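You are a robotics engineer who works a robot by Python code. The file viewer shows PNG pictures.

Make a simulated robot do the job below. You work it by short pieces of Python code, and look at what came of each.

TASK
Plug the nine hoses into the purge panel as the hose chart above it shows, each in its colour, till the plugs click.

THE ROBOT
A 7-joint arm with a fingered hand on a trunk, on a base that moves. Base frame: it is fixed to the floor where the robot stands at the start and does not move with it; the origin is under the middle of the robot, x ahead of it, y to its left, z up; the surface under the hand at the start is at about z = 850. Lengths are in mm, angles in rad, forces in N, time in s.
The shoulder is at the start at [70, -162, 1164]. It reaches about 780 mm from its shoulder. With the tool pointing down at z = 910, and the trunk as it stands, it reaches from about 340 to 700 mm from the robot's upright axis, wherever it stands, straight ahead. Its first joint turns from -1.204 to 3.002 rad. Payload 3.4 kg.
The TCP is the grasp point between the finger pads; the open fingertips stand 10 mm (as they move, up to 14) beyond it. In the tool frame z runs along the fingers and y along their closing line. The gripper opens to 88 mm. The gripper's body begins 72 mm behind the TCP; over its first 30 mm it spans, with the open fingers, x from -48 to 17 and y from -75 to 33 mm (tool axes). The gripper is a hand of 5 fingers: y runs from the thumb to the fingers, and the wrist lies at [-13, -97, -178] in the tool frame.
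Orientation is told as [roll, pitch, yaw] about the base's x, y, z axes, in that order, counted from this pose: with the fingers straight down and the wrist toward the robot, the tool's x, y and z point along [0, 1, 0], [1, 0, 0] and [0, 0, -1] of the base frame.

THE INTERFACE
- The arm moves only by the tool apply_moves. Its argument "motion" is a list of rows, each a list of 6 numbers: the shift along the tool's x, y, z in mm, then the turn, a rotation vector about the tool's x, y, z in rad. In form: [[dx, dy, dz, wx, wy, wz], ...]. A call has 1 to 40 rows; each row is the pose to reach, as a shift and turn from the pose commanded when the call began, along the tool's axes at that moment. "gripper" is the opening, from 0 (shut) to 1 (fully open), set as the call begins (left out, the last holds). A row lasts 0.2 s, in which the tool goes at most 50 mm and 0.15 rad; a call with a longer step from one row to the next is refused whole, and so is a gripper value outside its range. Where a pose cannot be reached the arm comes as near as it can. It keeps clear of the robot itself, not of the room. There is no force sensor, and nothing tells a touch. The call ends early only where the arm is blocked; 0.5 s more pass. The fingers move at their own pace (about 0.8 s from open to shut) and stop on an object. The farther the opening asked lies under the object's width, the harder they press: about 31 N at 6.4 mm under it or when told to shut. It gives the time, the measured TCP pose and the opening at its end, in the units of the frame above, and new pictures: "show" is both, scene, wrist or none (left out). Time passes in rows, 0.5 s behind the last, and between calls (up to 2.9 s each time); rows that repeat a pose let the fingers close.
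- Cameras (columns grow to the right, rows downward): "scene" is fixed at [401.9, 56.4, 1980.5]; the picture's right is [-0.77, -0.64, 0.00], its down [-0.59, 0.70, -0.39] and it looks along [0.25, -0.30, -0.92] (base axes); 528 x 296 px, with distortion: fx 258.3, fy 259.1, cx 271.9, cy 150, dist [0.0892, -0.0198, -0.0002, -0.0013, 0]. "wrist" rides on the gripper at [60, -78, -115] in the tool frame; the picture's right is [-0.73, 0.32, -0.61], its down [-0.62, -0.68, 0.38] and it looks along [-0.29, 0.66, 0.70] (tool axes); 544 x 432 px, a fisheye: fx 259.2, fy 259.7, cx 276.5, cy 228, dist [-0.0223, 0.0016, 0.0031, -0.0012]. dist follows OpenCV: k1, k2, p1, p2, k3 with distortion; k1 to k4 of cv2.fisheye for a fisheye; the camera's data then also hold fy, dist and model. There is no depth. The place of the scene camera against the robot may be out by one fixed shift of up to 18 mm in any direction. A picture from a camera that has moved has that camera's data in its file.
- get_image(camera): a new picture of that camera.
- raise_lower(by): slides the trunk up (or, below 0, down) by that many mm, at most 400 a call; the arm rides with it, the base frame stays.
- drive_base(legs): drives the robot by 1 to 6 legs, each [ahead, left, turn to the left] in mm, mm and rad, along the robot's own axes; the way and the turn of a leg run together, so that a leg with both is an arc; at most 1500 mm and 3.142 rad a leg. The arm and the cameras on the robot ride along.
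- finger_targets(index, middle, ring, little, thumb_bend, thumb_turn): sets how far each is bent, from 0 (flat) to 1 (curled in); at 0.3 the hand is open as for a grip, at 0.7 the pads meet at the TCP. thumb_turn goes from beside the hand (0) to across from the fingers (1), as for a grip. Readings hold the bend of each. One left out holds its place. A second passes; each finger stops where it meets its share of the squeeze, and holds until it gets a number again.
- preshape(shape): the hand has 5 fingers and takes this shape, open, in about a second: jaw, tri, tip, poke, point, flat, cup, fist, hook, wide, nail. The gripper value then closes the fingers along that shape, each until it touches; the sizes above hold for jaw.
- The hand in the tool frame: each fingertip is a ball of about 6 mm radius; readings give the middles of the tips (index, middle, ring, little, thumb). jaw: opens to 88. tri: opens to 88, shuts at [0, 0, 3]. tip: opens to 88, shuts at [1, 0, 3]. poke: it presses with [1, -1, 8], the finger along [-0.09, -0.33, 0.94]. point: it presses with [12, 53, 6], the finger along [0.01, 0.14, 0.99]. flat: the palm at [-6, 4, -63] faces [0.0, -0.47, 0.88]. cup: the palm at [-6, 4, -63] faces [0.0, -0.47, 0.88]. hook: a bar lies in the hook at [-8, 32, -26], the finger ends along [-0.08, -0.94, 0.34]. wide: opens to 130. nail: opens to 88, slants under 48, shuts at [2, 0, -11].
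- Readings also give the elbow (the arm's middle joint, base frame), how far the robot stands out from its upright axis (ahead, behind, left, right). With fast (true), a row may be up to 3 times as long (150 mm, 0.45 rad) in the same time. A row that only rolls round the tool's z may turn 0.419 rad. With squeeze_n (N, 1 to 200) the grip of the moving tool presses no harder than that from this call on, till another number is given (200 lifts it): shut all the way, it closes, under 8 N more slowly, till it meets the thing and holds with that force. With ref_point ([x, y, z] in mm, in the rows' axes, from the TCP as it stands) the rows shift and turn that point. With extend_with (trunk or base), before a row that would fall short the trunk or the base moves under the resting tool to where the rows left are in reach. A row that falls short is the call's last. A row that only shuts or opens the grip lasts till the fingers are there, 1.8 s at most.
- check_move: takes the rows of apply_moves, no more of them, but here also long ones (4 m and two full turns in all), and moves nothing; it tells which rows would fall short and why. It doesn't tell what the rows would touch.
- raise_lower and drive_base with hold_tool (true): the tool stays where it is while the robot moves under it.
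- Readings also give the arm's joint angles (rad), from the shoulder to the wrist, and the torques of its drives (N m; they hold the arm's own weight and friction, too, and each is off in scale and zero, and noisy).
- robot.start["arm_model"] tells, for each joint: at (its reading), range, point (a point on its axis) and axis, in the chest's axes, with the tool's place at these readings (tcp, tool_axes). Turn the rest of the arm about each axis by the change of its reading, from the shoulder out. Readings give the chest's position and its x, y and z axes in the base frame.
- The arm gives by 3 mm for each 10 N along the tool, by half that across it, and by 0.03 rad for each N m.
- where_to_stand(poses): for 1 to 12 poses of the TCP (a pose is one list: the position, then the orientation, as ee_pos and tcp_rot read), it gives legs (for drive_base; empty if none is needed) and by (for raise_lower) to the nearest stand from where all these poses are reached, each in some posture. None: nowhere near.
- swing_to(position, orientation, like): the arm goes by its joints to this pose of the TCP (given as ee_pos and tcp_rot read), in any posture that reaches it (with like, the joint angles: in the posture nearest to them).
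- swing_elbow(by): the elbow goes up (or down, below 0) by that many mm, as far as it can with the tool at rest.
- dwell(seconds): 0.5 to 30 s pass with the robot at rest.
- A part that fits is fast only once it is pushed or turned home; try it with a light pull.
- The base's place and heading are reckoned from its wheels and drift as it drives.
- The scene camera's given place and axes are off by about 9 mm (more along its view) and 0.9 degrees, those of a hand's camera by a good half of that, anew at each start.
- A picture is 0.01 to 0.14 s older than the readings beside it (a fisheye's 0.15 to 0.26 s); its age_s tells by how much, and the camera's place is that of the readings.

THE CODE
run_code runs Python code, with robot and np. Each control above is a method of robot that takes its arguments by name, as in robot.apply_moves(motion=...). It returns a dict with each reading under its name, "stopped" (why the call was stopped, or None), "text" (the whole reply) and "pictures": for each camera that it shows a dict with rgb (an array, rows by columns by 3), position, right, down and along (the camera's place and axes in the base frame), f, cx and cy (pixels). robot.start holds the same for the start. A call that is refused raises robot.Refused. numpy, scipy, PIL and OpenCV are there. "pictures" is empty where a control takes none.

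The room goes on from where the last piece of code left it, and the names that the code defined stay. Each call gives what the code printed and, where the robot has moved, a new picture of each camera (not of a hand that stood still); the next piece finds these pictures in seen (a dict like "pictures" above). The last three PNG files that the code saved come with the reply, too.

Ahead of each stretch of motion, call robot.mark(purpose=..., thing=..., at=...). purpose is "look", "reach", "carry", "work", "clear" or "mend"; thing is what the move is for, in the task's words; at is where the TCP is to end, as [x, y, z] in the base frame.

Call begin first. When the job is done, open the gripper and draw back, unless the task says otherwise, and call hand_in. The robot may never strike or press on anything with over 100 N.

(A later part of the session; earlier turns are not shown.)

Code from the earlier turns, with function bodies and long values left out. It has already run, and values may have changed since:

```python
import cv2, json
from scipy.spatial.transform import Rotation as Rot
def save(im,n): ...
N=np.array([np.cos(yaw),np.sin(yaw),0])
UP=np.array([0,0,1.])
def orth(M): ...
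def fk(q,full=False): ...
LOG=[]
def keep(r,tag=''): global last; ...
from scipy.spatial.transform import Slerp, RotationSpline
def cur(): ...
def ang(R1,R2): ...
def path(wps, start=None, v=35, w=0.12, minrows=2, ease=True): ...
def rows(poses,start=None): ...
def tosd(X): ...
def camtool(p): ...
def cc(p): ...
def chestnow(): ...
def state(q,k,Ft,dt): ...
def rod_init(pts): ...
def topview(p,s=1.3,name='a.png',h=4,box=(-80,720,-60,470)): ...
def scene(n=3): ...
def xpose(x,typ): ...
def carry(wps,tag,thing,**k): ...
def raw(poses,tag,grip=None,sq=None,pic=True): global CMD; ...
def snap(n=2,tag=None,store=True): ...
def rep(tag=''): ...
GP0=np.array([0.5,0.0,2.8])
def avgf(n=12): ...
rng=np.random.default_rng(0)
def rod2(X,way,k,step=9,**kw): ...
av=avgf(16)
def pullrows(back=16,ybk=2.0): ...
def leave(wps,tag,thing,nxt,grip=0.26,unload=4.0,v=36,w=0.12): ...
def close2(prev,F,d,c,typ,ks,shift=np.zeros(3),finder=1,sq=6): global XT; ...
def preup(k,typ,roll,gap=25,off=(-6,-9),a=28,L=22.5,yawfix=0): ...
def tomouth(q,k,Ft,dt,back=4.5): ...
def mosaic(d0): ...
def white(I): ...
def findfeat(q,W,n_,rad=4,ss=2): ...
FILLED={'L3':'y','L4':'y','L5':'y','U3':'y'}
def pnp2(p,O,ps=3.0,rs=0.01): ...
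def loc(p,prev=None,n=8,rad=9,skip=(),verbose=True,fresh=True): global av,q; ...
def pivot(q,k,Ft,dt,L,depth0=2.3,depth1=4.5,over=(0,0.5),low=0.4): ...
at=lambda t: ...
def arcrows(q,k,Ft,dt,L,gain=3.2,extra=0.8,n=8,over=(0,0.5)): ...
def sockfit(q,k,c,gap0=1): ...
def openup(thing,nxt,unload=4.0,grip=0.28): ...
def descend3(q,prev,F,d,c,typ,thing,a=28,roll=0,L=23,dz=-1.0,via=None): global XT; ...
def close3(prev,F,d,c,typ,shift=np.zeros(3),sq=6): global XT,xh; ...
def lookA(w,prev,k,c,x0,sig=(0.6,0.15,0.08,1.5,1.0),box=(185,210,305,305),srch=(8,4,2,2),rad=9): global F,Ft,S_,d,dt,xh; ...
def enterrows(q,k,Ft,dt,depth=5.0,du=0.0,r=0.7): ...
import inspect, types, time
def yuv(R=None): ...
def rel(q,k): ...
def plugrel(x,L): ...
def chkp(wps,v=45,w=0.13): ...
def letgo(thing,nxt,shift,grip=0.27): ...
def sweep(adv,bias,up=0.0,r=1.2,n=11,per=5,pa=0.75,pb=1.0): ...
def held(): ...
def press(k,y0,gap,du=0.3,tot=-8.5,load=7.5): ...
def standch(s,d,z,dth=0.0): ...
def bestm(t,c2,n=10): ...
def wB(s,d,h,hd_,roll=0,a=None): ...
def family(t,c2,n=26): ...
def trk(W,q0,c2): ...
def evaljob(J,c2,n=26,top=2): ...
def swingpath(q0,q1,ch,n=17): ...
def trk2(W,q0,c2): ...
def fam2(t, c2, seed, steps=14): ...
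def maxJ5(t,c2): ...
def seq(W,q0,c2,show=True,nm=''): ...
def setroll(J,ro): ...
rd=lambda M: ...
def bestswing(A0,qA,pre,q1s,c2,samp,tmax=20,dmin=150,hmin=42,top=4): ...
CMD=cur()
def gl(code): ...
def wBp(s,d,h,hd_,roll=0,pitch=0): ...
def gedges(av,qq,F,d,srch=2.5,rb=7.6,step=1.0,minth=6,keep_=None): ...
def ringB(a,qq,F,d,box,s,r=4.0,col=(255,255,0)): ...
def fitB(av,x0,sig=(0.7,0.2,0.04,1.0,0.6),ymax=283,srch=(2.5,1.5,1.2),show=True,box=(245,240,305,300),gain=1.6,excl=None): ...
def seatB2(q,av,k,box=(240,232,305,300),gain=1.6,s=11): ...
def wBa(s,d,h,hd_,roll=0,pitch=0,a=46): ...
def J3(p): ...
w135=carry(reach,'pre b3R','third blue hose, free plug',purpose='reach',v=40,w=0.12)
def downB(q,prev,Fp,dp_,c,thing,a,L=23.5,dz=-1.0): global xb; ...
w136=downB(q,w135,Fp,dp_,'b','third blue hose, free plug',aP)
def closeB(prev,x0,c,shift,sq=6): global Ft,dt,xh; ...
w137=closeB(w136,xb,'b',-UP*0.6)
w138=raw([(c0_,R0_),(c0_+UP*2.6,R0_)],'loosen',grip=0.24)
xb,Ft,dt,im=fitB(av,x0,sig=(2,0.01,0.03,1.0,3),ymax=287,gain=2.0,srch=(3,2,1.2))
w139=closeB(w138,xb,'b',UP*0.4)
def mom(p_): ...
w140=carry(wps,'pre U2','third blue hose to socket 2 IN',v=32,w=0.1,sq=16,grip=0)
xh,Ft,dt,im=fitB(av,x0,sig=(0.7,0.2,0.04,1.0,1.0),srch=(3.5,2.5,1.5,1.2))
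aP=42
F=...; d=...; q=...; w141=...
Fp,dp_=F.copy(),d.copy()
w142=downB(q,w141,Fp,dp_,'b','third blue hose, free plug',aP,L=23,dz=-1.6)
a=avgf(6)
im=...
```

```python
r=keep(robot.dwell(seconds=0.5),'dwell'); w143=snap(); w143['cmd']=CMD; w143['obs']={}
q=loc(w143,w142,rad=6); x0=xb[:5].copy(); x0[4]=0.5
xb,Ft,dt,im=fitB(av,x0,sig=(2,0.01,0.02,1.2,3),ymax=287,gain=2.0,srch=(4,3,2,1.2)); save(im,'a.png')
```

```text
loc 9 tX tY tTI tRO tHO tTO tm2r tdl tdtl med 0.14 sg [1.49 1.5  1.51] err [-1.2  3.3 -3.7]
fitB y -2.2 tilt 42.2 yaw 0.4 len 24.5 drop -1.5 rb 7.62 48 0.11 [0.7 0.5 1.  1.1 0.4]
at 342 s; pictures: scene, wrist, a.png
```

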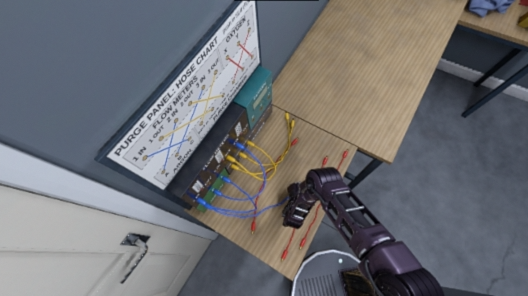

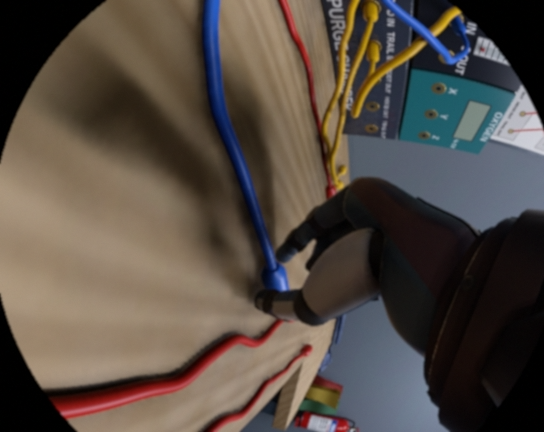

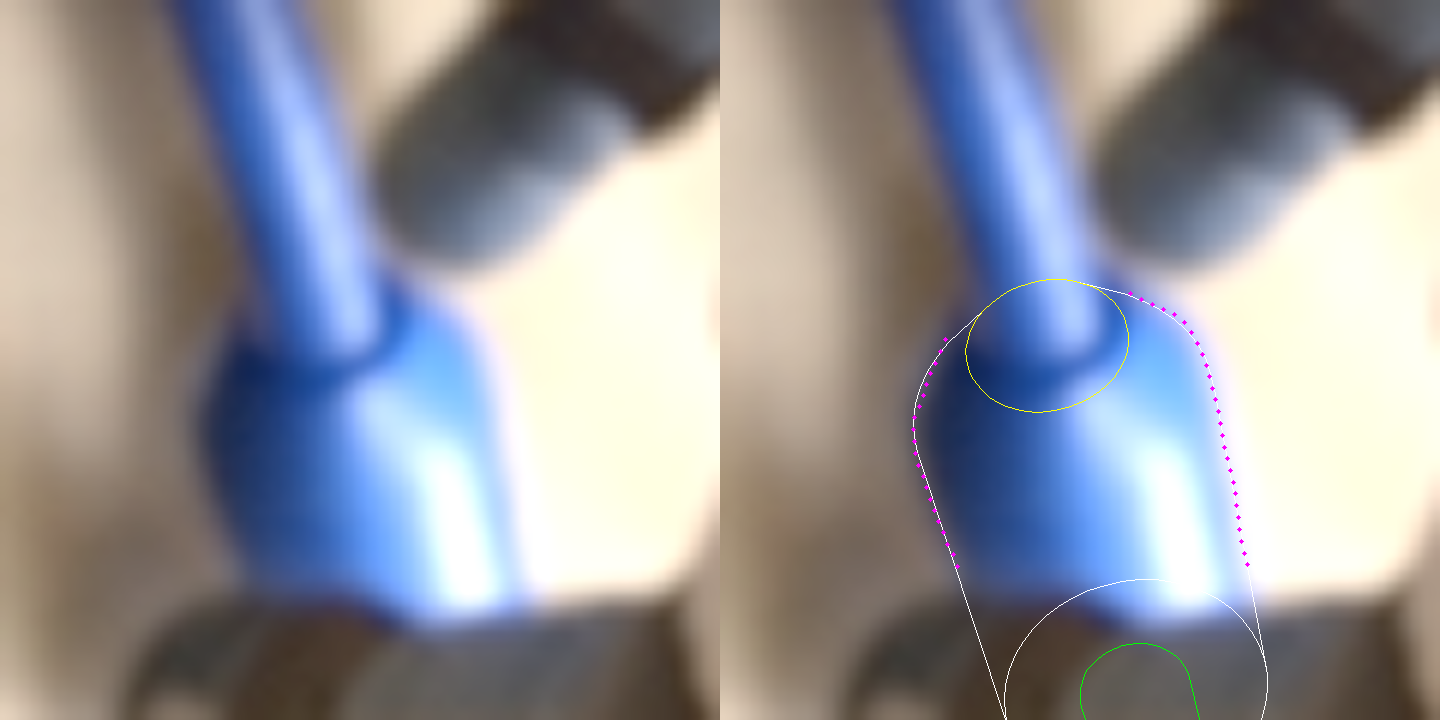

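```python
_path0=path
def tail(ps,start):
    a=ps[-2] if len(ps)>1 else start; b=ps[-1]
    if np.linalg.norm(a[0]-b[0])<0.5 and ang(a[1],b[1])<0.003: return ps
    Rm=Slerp([0,1],Rot.from_matrix([a[1],b[1]]))([0.8,0.98]).as_matrix()
    return ps[:-1]+[(a[0]+(b[0]-a[0])*0.8,Rm[0]),(a[0]+(b[0]-a[0])*0.98,Rm[1]),b]
def mv(wps,tag='',grip=None,sq=None,pic=True,extra=None,**k):
    global CMD
    ps=path(wps,start=CMD,**k)
    if pic: ps=tail(ps,CMD)
    kw=dict(motion=rows(ps,CMD))
    if grip is not None: kw['gripper']=float(grip)
    if sq is not None: kw['squeeze_n']=sq
    if extra: kw.update(extra)
    r=keep(robot.apply_moves(**kw),tag); CMD=(np.array(wps[-1][0],float),wps[-1][1])
    p,R=cur(); e=tosd(p)-tosd(CMD[0]); out=None
    if pic: out=snap(); out['cmd']=CMD; out['obs']={}
    print(tag,'rows',len(ps),'stopped',r['stopped'],'err',e.round(1),round(ang(R,CMD[1]),3),'q',r['joint angles'],'t',r['clock'])
    if r['stopped']: print(r['text'])
    return out
w144=closeB(w143,xb,'b',UP*0.5); XB=xh[:5].copy(); FT0=np.array(last['fingertips'])
```

```text
close rows 2 stopped None err s,d,h [0.7 0.6 0.2] [-0.   1.1 -1.1] gap 10.2 t 343.6
loc 9 tX tY tTI tRO tHO tTO tm2r tdl tdtl med 0.16 sg [1.48 1.51 1.55] err [-1.3  3.5 -3.5]
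     idx [0.1, 11.3, 3.5] thumb [0.0, -12.9, 3.0] F push,right,up [0.3 1.3 1.8]
fitB y -0.1 tilt 41.5 yaw 1.7 len 24.6 drop -1.3 rb 7.55 39 0.2 [0.6 1.1 1.9 0.8 0.3]
at 344 s; pictures: scene, wrist, a.png
```

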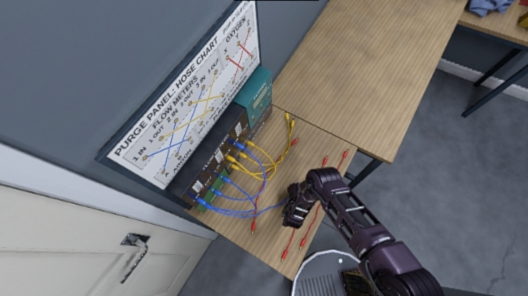

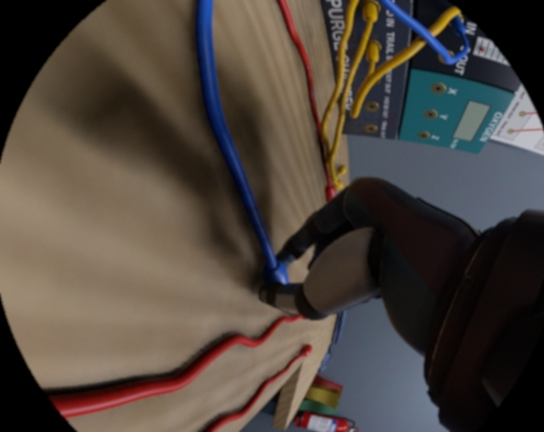

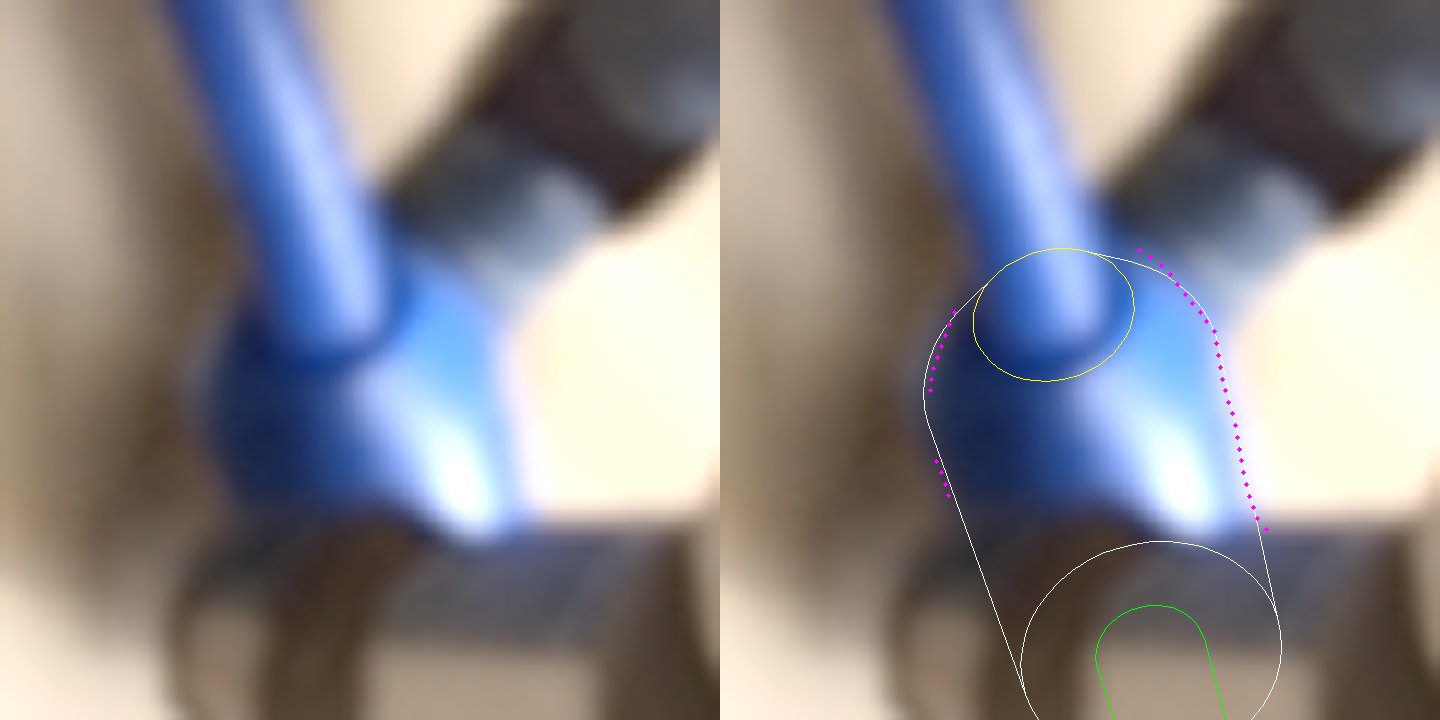

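```python
P3=tosd(CMD[0]+CMD[1]@GP0); h3=-119.6; qn=np.array(last['joint angles']); c2=chestnow()
Xr=rod_init(np.array([[283,324],[220,288],[160,255],[80,192],[25,130],[2,60],[0,0]]))
def J3(p):
    return [CMD,wBa(P3[0]-7,P3[1]-11,44,h3+p[0],p[1],0,aP),wBa(p[2],p[3],p[4],p[5],p[6],p[7],aP),wBa(165,p[8],p[9],p[10],p[11],p[12],aP),wBa(133,66,177,-3,0.5*(p[11]+p[13]),2,aP),wBa(126,48,161.5,0,p[13],0,aP),wBa(129,14,163,0,p[13],0,aP)]
def mom(p_):
    Xs,M=rod2(Xr,[(263,312,7.4,h3,0),(P3[0]-7,P3[1]-11,44,h3+p_[0],0),(p_[2],p_[3],p_[4],p_[5],p_[7]),(165,p_[8],p_[9],p_[10],p_[12]),(133,66,177,-3,2),(129,48,159,0,0)],'L0',step=16,ell=120,mu=0.35,mp=60); return np.linalg.norm(M,axis=1).max()
lo=np.array([10,-8,170,160,110,-65,-20,-3,80,190,-25,-48,0,-32.]); hi=np.array([20,0,240,230,170,-42,5,12,115,228,-8,-25,14,-26.])
seed=np.array([16,-5,195,185,140,-50,0,3,85,220,-14,-42,10,-32.]); R2=[]; t0=time.time()
while time.time()-t0<40:
    p_=seed if not R2 and time.time()-t0<0.01 else np.clip((sorted(R2,key=lambda r:r[0])[rng.integers(min(3,len(R2)))][1] if R2 else seed)+(hi-lo)*0.18*rng.normal(size=14),lo,hi)
    sc,Q_,s_=trk(J3(p_),qn,c2)
    if sc<0.01: continue
    m6=np.abs(Q_[:,5]).min(); mm=mom(p_); R2.append((mm+12*max(0,s_-0.42)+12*max(0,0.3-m6)+10*max(0,0.06-sc),p_,Q_,s_,m6,mm,sc))
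R2.sort(key=lambda r:r[0]); print(len(R2))
for r in R2[:3]: print(round(r[0],1),r[1].round().tolist(),r[2][-1].round(2),np.round(r[3:],2))
WP=J3(R2[0][1]); r=chkp(WP[1:])
if 'every row' in r['text']:
    w145=carry([WP[1]],'lift','third blue hose to socket 2 IN',v=20,w=0.1,sq=14,grip=0); rep()
    av=avgf(6); xh,Ft,dt,im=fitB(av,XB,sig=(1.0,0.1,0.03,1.0,2),ymax=284,gain=2.0,srch=(3,2,1.2)); save(im,'a.png')
```

```text
58
4.7 [12.0, -5.0, 202.0, 175.0, 134.0, -51.0, 1.0, 5.0, 88.0, 228.0, -13.0, -42.0, 10.0, -32.0] [ 0.89  1.31 -1.44  1.09  1.51 -0.42 -1.41] [0.43 0.39 4.51 0.07]
4.8 [15.0, -6.0, 220.0, 160.0, 140.0, -52.0, 1.0, 6.0, 90.0, 228.0, -13.0, -44.0, 11.0, -32.0] [ 0.87  1.31 -1.43  1.09  1.53 -0.42 -1.42] [0.44 0.39 4.52 0.07]
4.8 [18.0, -5.0, 172.0, 196.0, 142.0, -51.0, -3.0, 6.0, 80.0, 212.0, -8.0, -45.0, 8.0, -32.0] [ 0.94  1.31 -1.53  1.09  1.54 -0.4  -1.41] [0.44 0.38 4.58 0.06]
20 every row is in reach
fingertips at the last pose, as now bent (base frame): [[757.0, -22.0, 1006.0], [728.0, -17.0, 1048.0], [733.0, -11.0, 1062.0], [736.0, -7.0, 1071.0], [759.0, -42.0, 1019.0]]
lift rows 6 stopped None err [ 0.5 -0.1  1.3] 0.003 q [0.511, 1.281, -1.726, 1.648, 0.454, -1.332, 1.857] t 345.1
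     idx [0.7, 11.3, 2.8] thumb [-0.1, -12.3, 2.3] F push,right,up [1.2 1.6 1.3]
fitB y 0.1 tilt 41.2 yaw 1.6 len 24.3 drop -1.2 rb 7.68 45 0.16 [0.6 1.3 1.7 0.8 0.3]
at 345 s; pictures: scene, wrist, a.png
```

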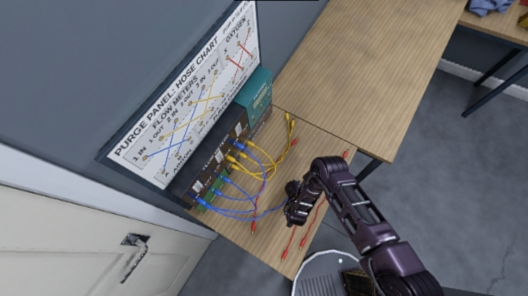

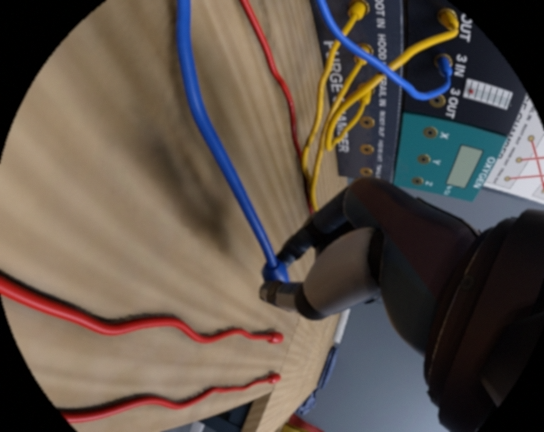

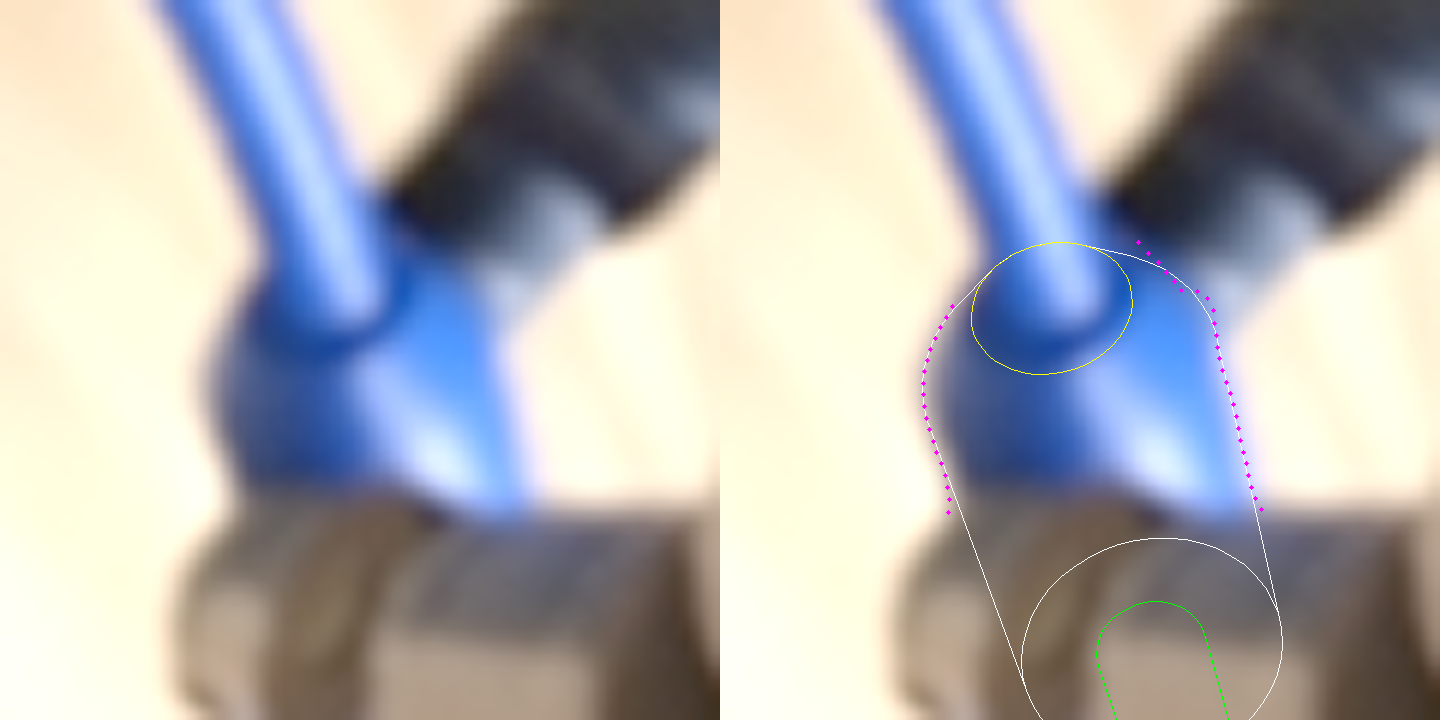

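```python
XB=xh[:5].copy()
w146=carry(WP[2:-1],'pre U2','third blue hose to socket 2 IN',v=36,w=0.11)
FREE=last; rep()
q=loc(w146,w140,rad=12); rel(q,'U2')
x0=XB.copy(); x0[1]-=0.08
xh,Ft,dt,im=fitB(av,x0,sig=(0.7,0.2,0.04,1.0,1.0),srch=(3.5,2.5,1.5,1.2)); state(q,'U2',Ft,dt); save(im,'a.png')
```

```text
pre U2 rows 25 stopped None err [ 0.7 -0.4  0.6] 0.006 q [0.894, 1.403, -1.518, 1.328, 1.178, -0.396, -1.011] t 350.6
     idx [0.7, 11.3, 2.8] thumb [1.0, -12.3, 0.6] F push,right,up [0. 0. 0.]
loc 7 t2OUT tB tC tHI tGE tm1l tm1r med 0.16 sg [0.17 0.53 0.19] err [ 6.2  1.8 -0.8]
(y,out,u) index [10.2 49.8 -4.6] thumb [-13.4  51.7  -3. ] mid [-1.6 50.8 -3.8] centre [-1.1 49.8 -4.4]
fitB y -0.4 tilt 42.5 yaw 1.2 len 24.3 drop -0.3 rb 7.86 39 0.2 [0.5 1.7 2.2 0.8 0.3]
U2 tip (right,out,up) [ 3.3 11.5 -3.2] face [ 3.3 25.5 -3. ] dir deg right,up [-0.1 -0.8]
at 351 s; pictures: scene, wrist, a.png
```

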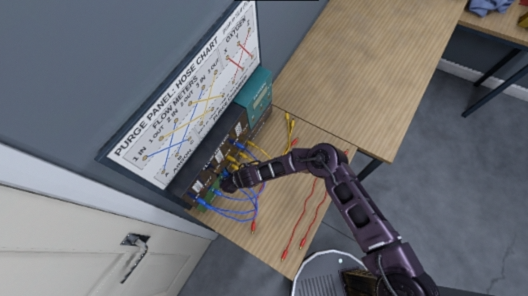

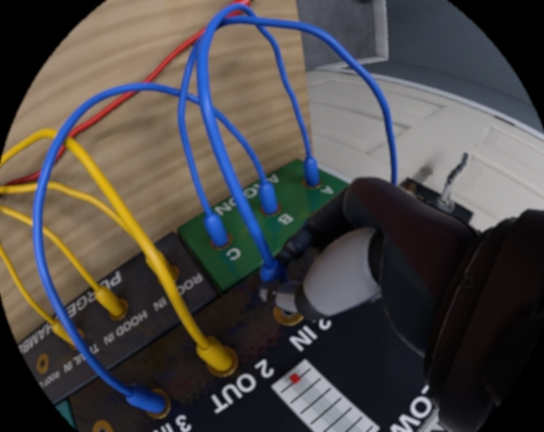

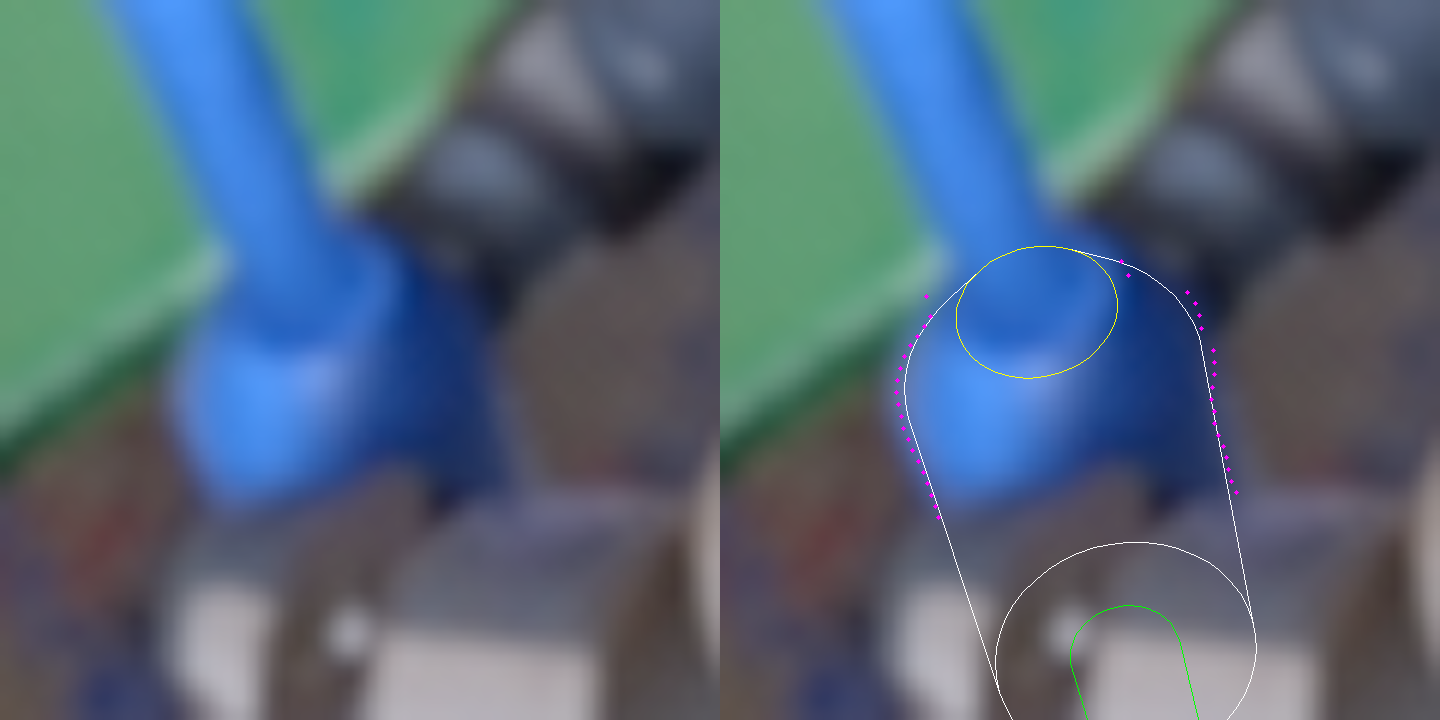

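```python
xh=np.array([-0.3,np.radians(41.7),np.radians(-1.8),23.0,-0.5]); Ft,dt=xpose(xh,'B'); state(q,'U2',Ft,dt)
robot.mark(purpose='work',thing='blue plug into socket 2 IN',at=[float(v) for v in CMD[0]+N*28])
w147=raw(enterrows(q,'U2',Ft,dt,depth=5.5),'enter U2'); rep()
FILLED['U2']='b'
q=loc(w147,w146); rel(q,'U2'); xh,Ft,dt,im=fitB(av,xh,sig=(0.7,0.15,0.03,0.7,0.5)); state(q,'U2',Ft,dt); save(im,'a.png')
```

```text
U2 tip (right,out,up) [ 4.5 12.8 -1.6] face [ 4.  26.8 -2. ] dir deg right,up [2.  1.4]
enter U2 rows 6 stopped None err s,d,h [0.  1.6 0.9] [ 0.3  2.1 -1.5] gap 9.4 t 352.3
     idx [0.7, 11.3, 2.8] thumb [3.7, -11.0, 1.8] F push,right,up [6.1 1.5 0. ]
loc 10 t2OUT tA tB tC tRI tHI tON tGE tm1l tm1r med 0.16 sg [0.12 0.4  0.13] err [ 5.8  3.5 -1.8]
(y,out,u) index [14.1 33.1 -1.4] thumb [-8.2 36.  -2.7] mid [ 3.  34.5 -2. ] centre [ 2.8 32.9 -1.3]
fitB y 0.0 tilt 36.7 yaw -1.4 len 21.4 drop -0.2 rb 7.98 33 0.11 [0.6 2.8 1.7 0.8 0.4]
U2 tip (right,out,up) [-2.7 -2.3  0.7] face [-2.4 11.6 -0.5] dir deg right,up [-1.4  5. ]
at 352 s; pictures: scene, wrist, a.png
```

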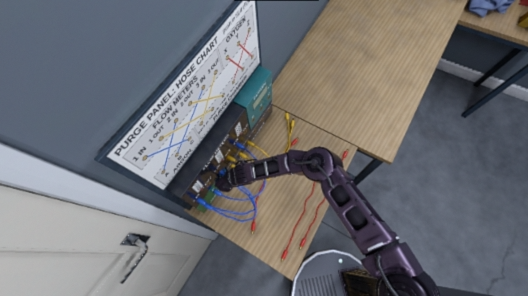

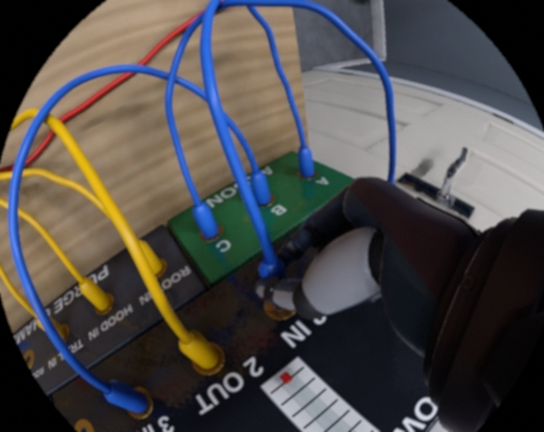

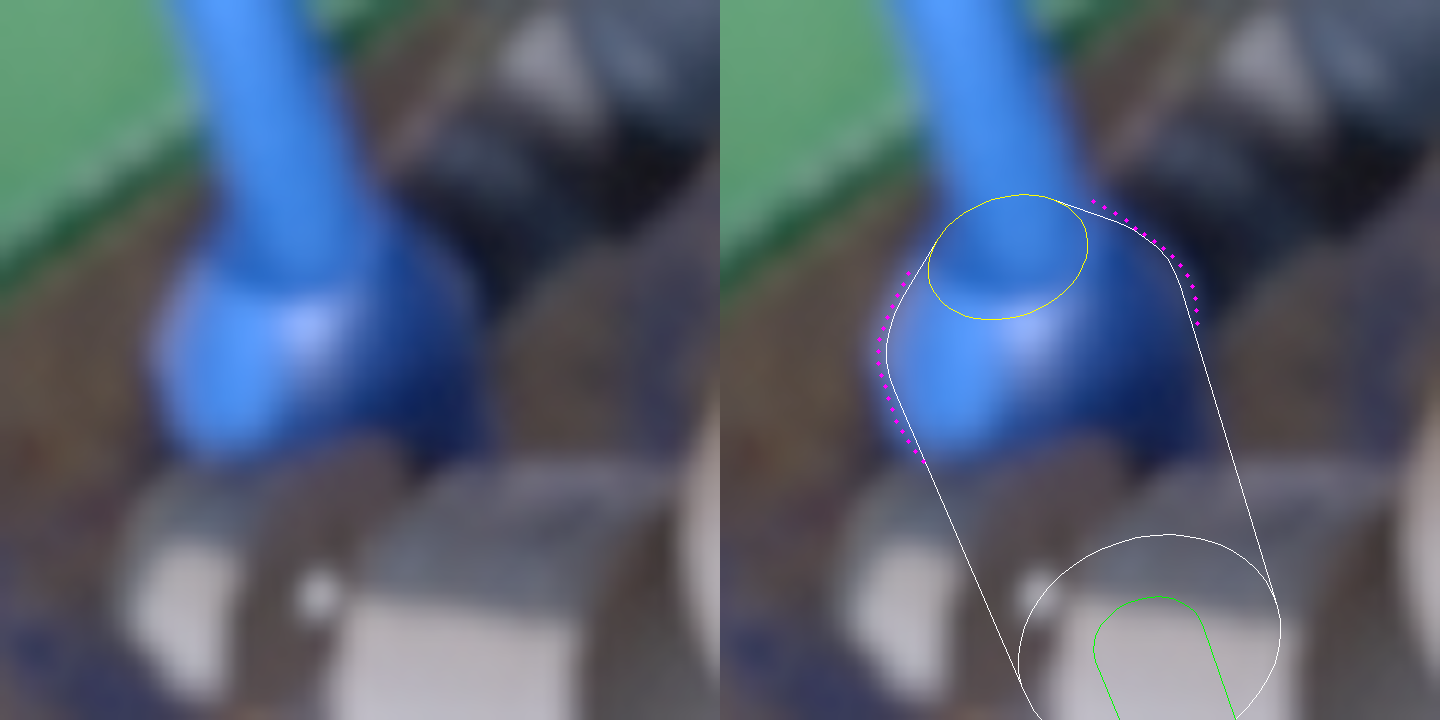

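```python
yv,uv=yuv(); c0,R0=CMD[0].copy(),CMD[1].copy()
w148=raw([(c0+uv*1.5*u+N*2.0*u**1.5-yv*3.8*u,R0) for u in (0.3,0.6,0.85,0.98,1.0)],'square U2'); rep()
q=loc(w148,w147); rel(q,'U2'); x0=xh.copy(); x0[1]=np.radians(41); xh,Ft,dt,im=fitB(av,x0,sig=(0.7,0.1,0.03,0.7,0.5)); state(q,'U2',Ft,dt); save(im,'a.png')
```

```text
square U2 rows 5 stopped None err s,d,h [ 0.5  2.5 -1.4] [ 0.5  1.6 -2. ] gap 9.0 t 353.4
     idx [0.7, 11.3, 2.8] thumb [2.0, -10.9, 2.1] F push,right,up [ 7.5 -0.7 -1.3]
loc 10 t2OUT tA tB tC tRI tHI tON tGE tm1l tm1r med 0.17 sg [0.12 0.41 0.14] err [ 5.1  3.6 -2.7]
(y,out,u) index [11.3 31.1 -0.2] thumb [-10.9  32.6  -0.6] mid [ 0.2 31.8 -0.4] centre [ 0.  31.  -0.1]
fitB y -0.2 tilt 45.8 yaw -1.3 len 21.6 drop -0.3 rb 7.81 38 0.28 [0.4 1.5 1.7 0.6 0.2]
U2 tip (right,out,up) [ 2.1 -4.5 -1.5] face [ 1.3  9.5 -0.8] dir deg right,up [ 3.3 -2.8]
at 353 s; pictures: scene, wrist, a.png
```

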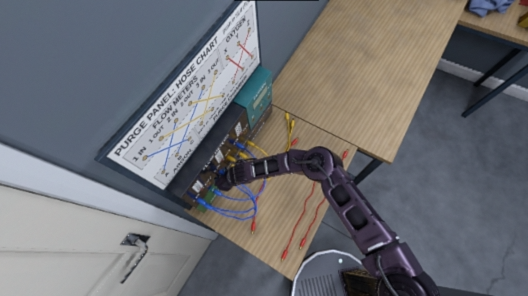

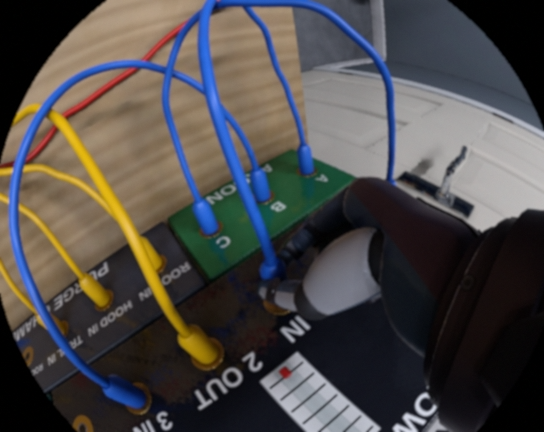

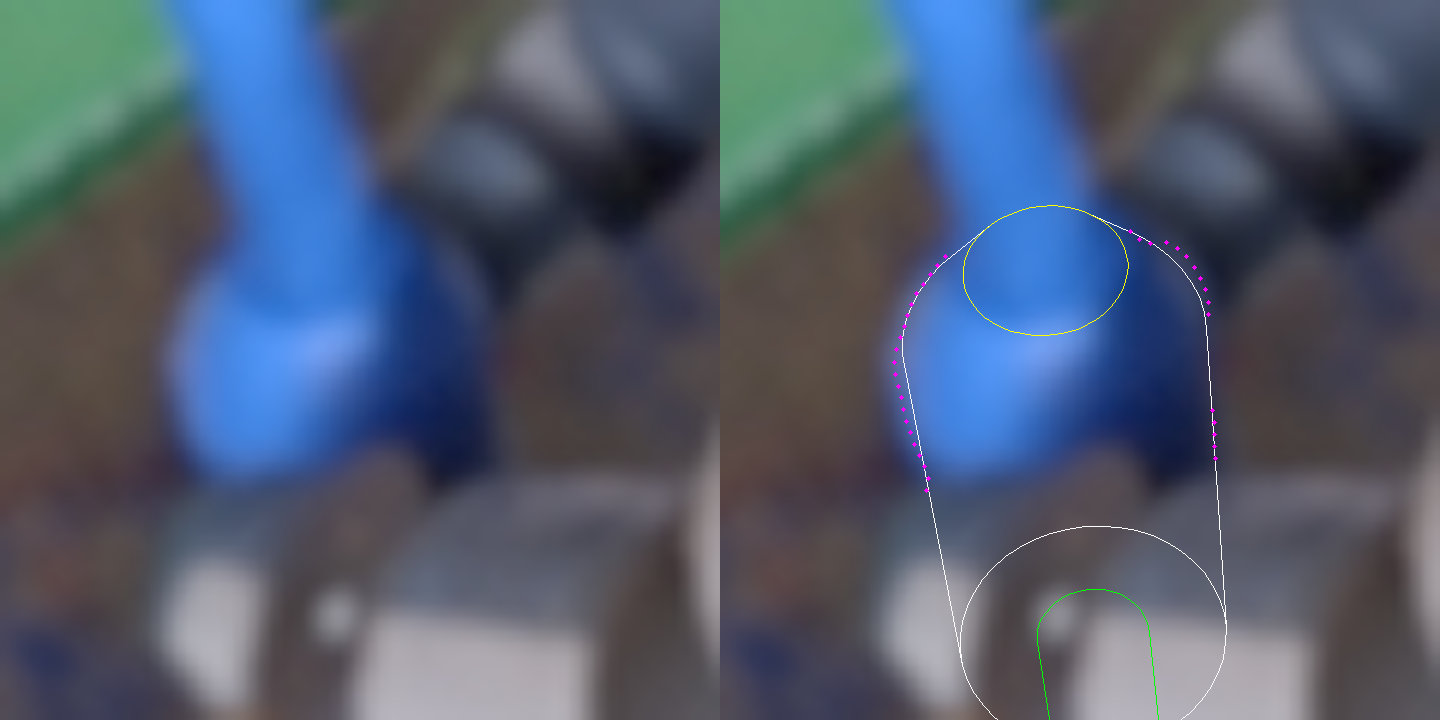

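```python
w149=press('U2',0.0,8.2,du=0.3,tot=-8.0)
q=loc(w149,w148); rel(q,'U2'); save(seatB2(q,av,'U2'),'a.png')
```

```text
firm rows 4 stopped None err s,d,h [ 2.3  3.5 -0.6] None gap 8.5 t 354.6
     idx [1.8, 9.6, 2.9] thumb [-0.4, -10.4, 1.9] F push,right,up [10.7  0.7  2. ]
squeeze rows 3 stopped None err s,d,h [-1.4  4.1 -0.4] None gap 9.2 t 355.7
     idx [0.3, 12.3, 2.2] thumb [0.3, -8.3, 1.4] F push,right,up [ 7.8 -0.7 -2.8]
push U2 rows 11 stopped None err s,d,h [-1.3  7.2 -0.8] [-0.9  8.8 -2.3] gap 11.3 t 358.3
     idx [1.6, 14.9, 3.8] thumb [2.3, -6.3, 1.1] F push,right,up [18.1 -2.2 -3. ]
loc 10 t2OUT t3IN tA tB tC tHI tON tGE tm1l tm1r med 0.16 sg [0.12 0.29 0.13] err [ 3.8  9.4 -2.7]
(y,out,u) index [ 8.1 21.3 -0.7] thumb [-13.1  23.6   1. ] mid [-2.5 22.5  0.1] centre [-6.8 21.2  0.9]
at 358 s; pictures: scene, wrist, a.png
```

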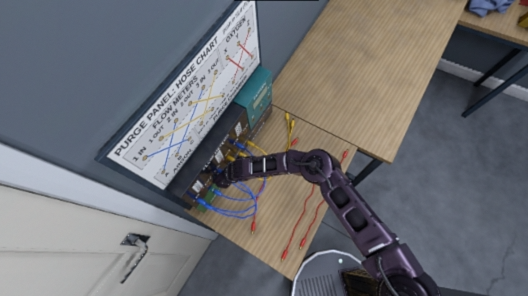

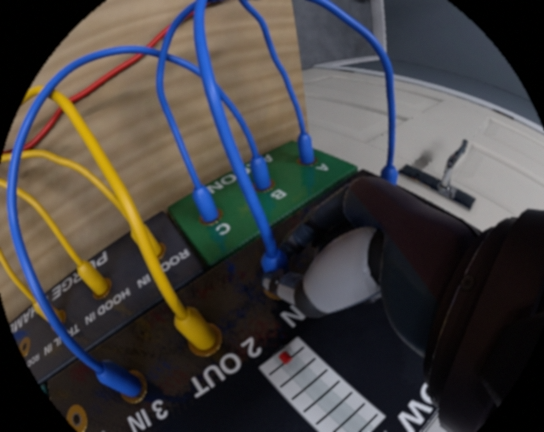

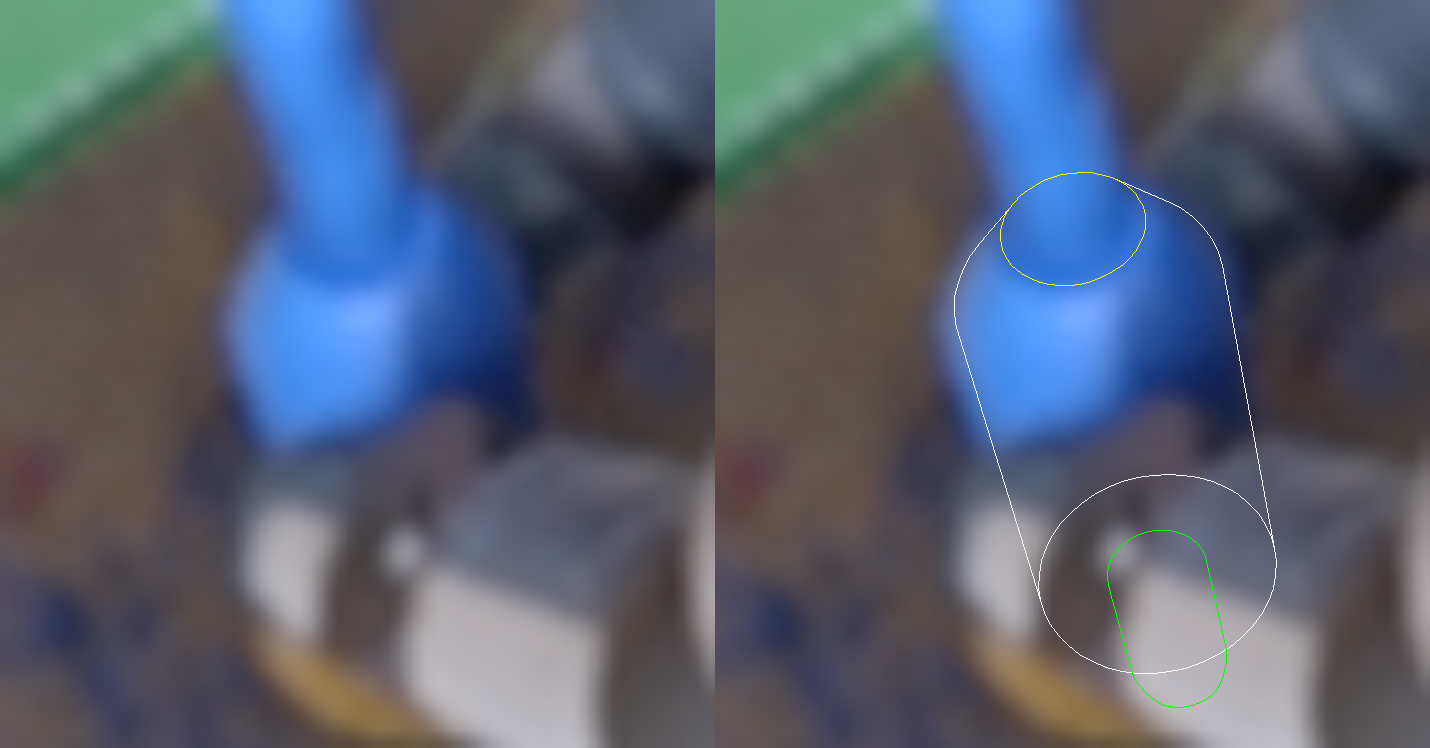

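```python
robot.mark(purpose='work',thing='blue plug in socket 2 IN',at=[float(v) for v in CMD[0]-N*14])
ps=pullrows(14.5,5.5); w150=raw(ps+[ps[-1]],'pull U2'); rep()
q=loc(w150,w148); rel(q,'U2'); save(seatB2(q,av,'U2'),'a.png')
```

```text
pull U2 rows 4 stopped None err s,d,h [ 1.8 -3.4 -0. ] [ 2.3 -2.3 -0.6] gap 10.6 t 359.5
     idx [-0.2, 14.3, 2.6] thumb [0.1, -6.1, 1.4] F push,right,up [-2.8  3.9  1.9]
loc 10 t2OUT t3IN tA tB tC tHI tON tGE tm1l tm1r med 0.15 sg [0.12 0.29 0.13] err [ 7.5 -1.6 -2. ]
(y,out,u) index [ 9.4 24.   0.1] thumb [-11.   25.3   0.9] mid [-0.8 24.6  0.5] centre [-4.9 24.6 -0.5]
at 359 s; pictures: scene, wrist, a.png
```

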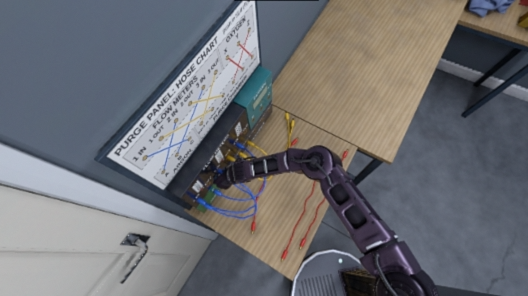

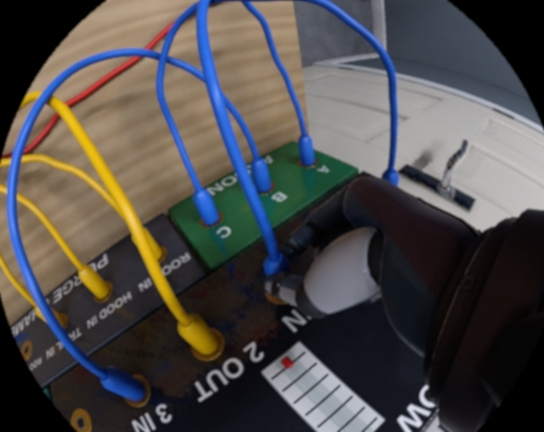

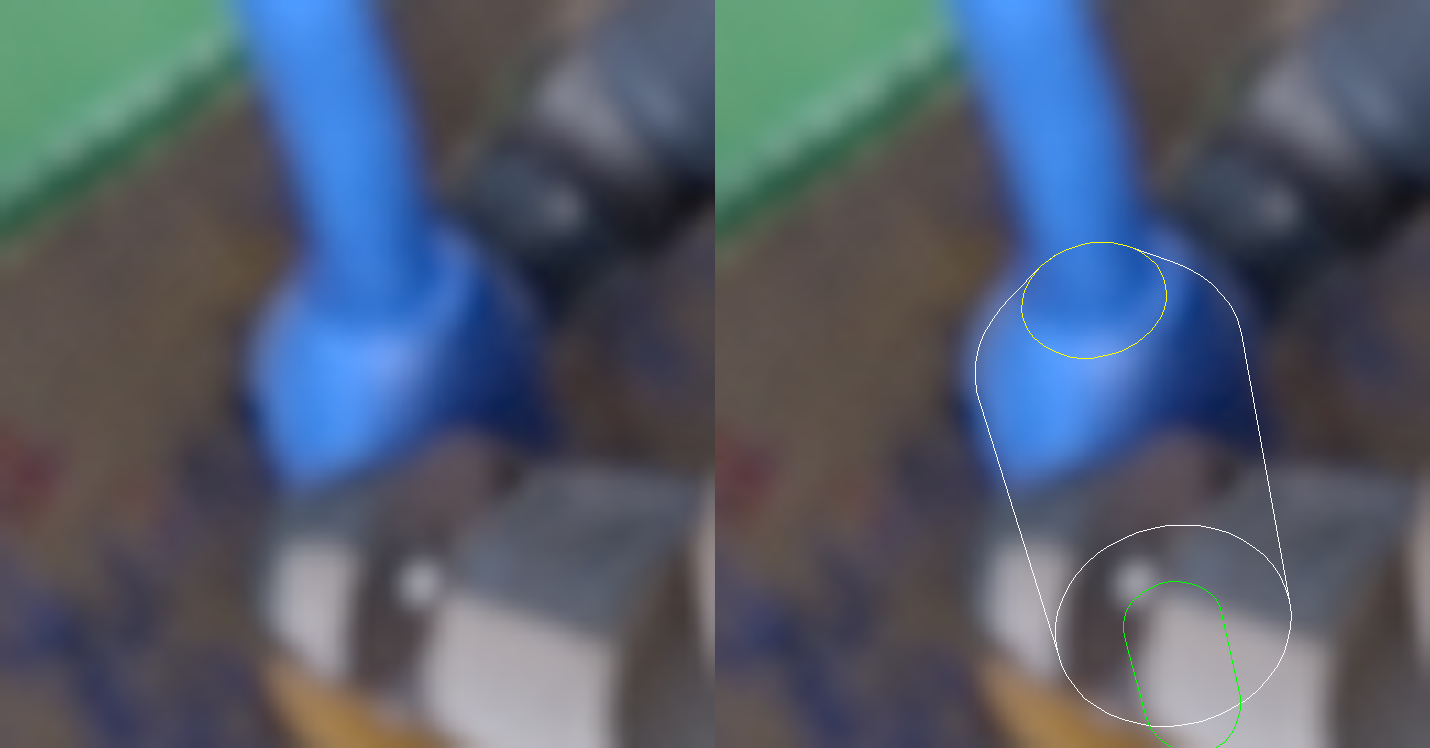

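```python
robot.mark(purpose='work',thing='blue plug in socket 2 IN',at=[float(v) for v in CMD[0]+N*15])
ps=sweep(15.5,-4.0,up=-0.3,r=1.3,n=10,pa=0.5,pb=0.6); w151=raw(ps+[ps[-1]],'push2 U2'); rep()
q=loc(w151,w149); rel(q,'U2'); save(seatB2(q,av,'U2'),'a.png')
```

```text
push2 U2 rows 11 stopped None err s,d,h [-1.6  8.3 -0.8] [-0.8  8.  -2. ] gap 12.1 t 361.7
     idx [1.0, 13.6, 2.9] thumb [2.1, -6.0, 0.4] F push,right,up [19.8 -1.8 -2.9]
loc 10 t2OUT t3IN tA tB tC tHI tON tGE tm1l tm1r med 0.16 sg [0.12 0.29 0.13] err [ 4.  10.3 -2.5]
(y,out,u) index [ 8.  21.3  0.2] thumb [-11.6  23.8   1.4] mid [-1.8 22.6  0.8] centre [-5.6 21.   0.6]
at 362 s; pictures: scene, wrist, a.png
```

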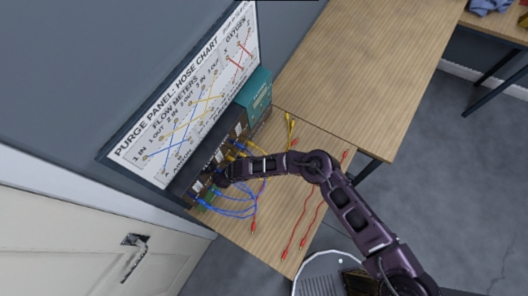

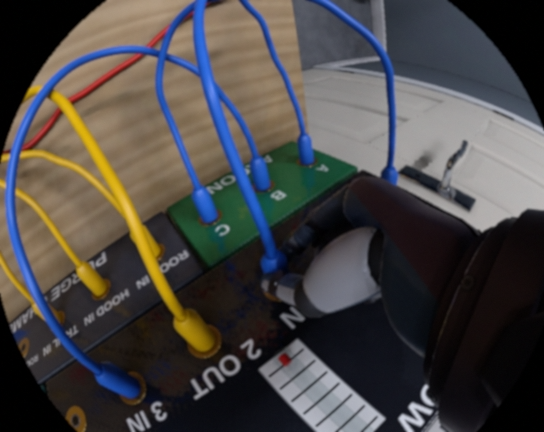

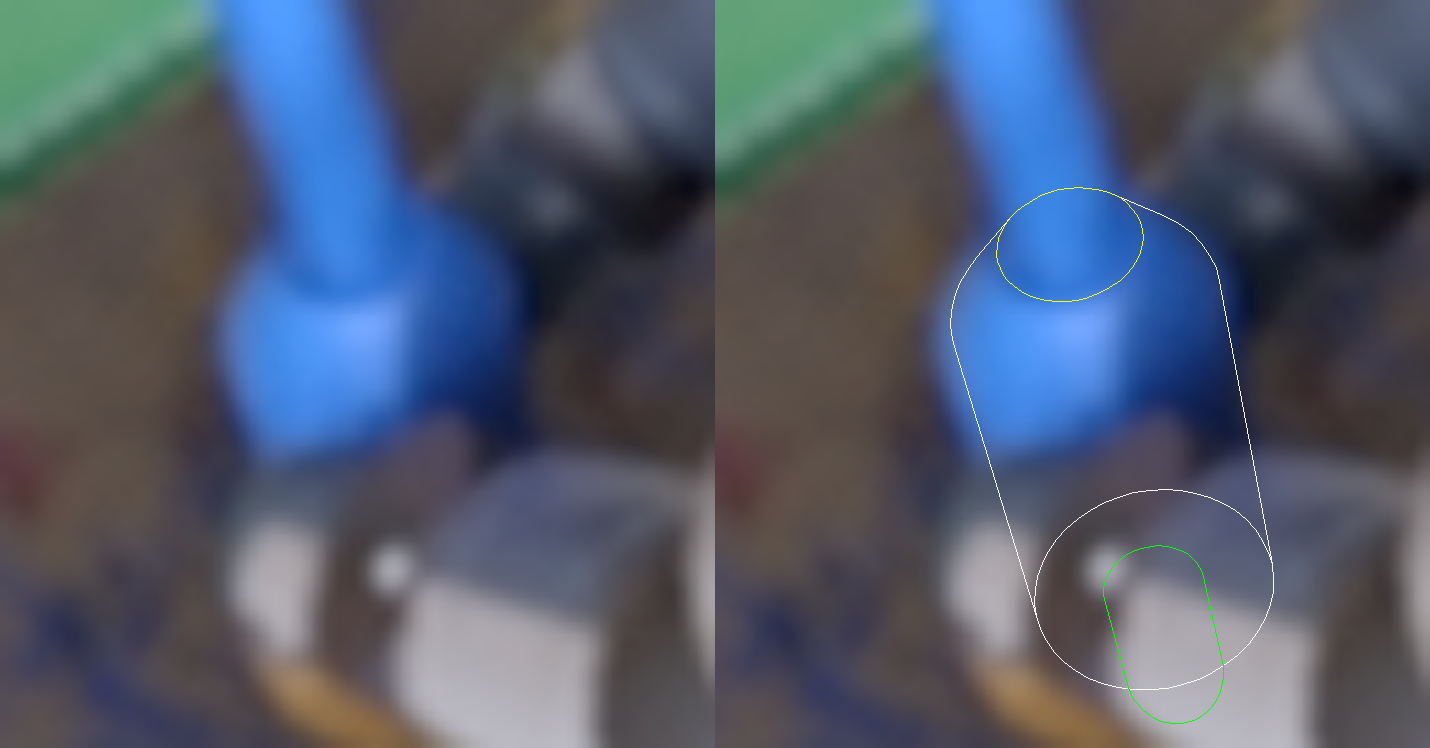

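```python
robot.mark(purpose='work',thing='blue plug in socket 2 IN',at=[float(v) for v in CMD[0]-N*16])
ps=pullrows(16.5,2.0); w152=raw(ps+[ps[-1]],'pull U2'); rep()
q=loc(w152,w150); rel(q,'U2'); save(seatB2(q,av,'U2'),'a.png')
save(topview(scene(),1.6),'b.png')
```

```text
pull U2 rows 4 stopped None err s,d,h [-0.1 -4.  -1. ] [ 1.4 -4.8 -2.5] gap 10.6 t 362.7
     idx [-0.2, 15.0, 3.2] thumb [0.5, -4.7, -0.3] F push,right,up [-6.2  2.9  0.1]
loc 10 t2OUT t3IN tA tB tC tHI tON tGE tm1l tm1r med 0.16 sg [0.12 0.29 0.13] err [ 5.9 -3.5 -2.1]
(y,out,u) index [ 9.5 22.8  0.1] thumb [-10.1  25.8   2.2] mid [-0.3 24.3  1.2] centre [-5.4 23.7 -0.1]
at 363 s; pictures: scene, wrist, a.png, b.png
```

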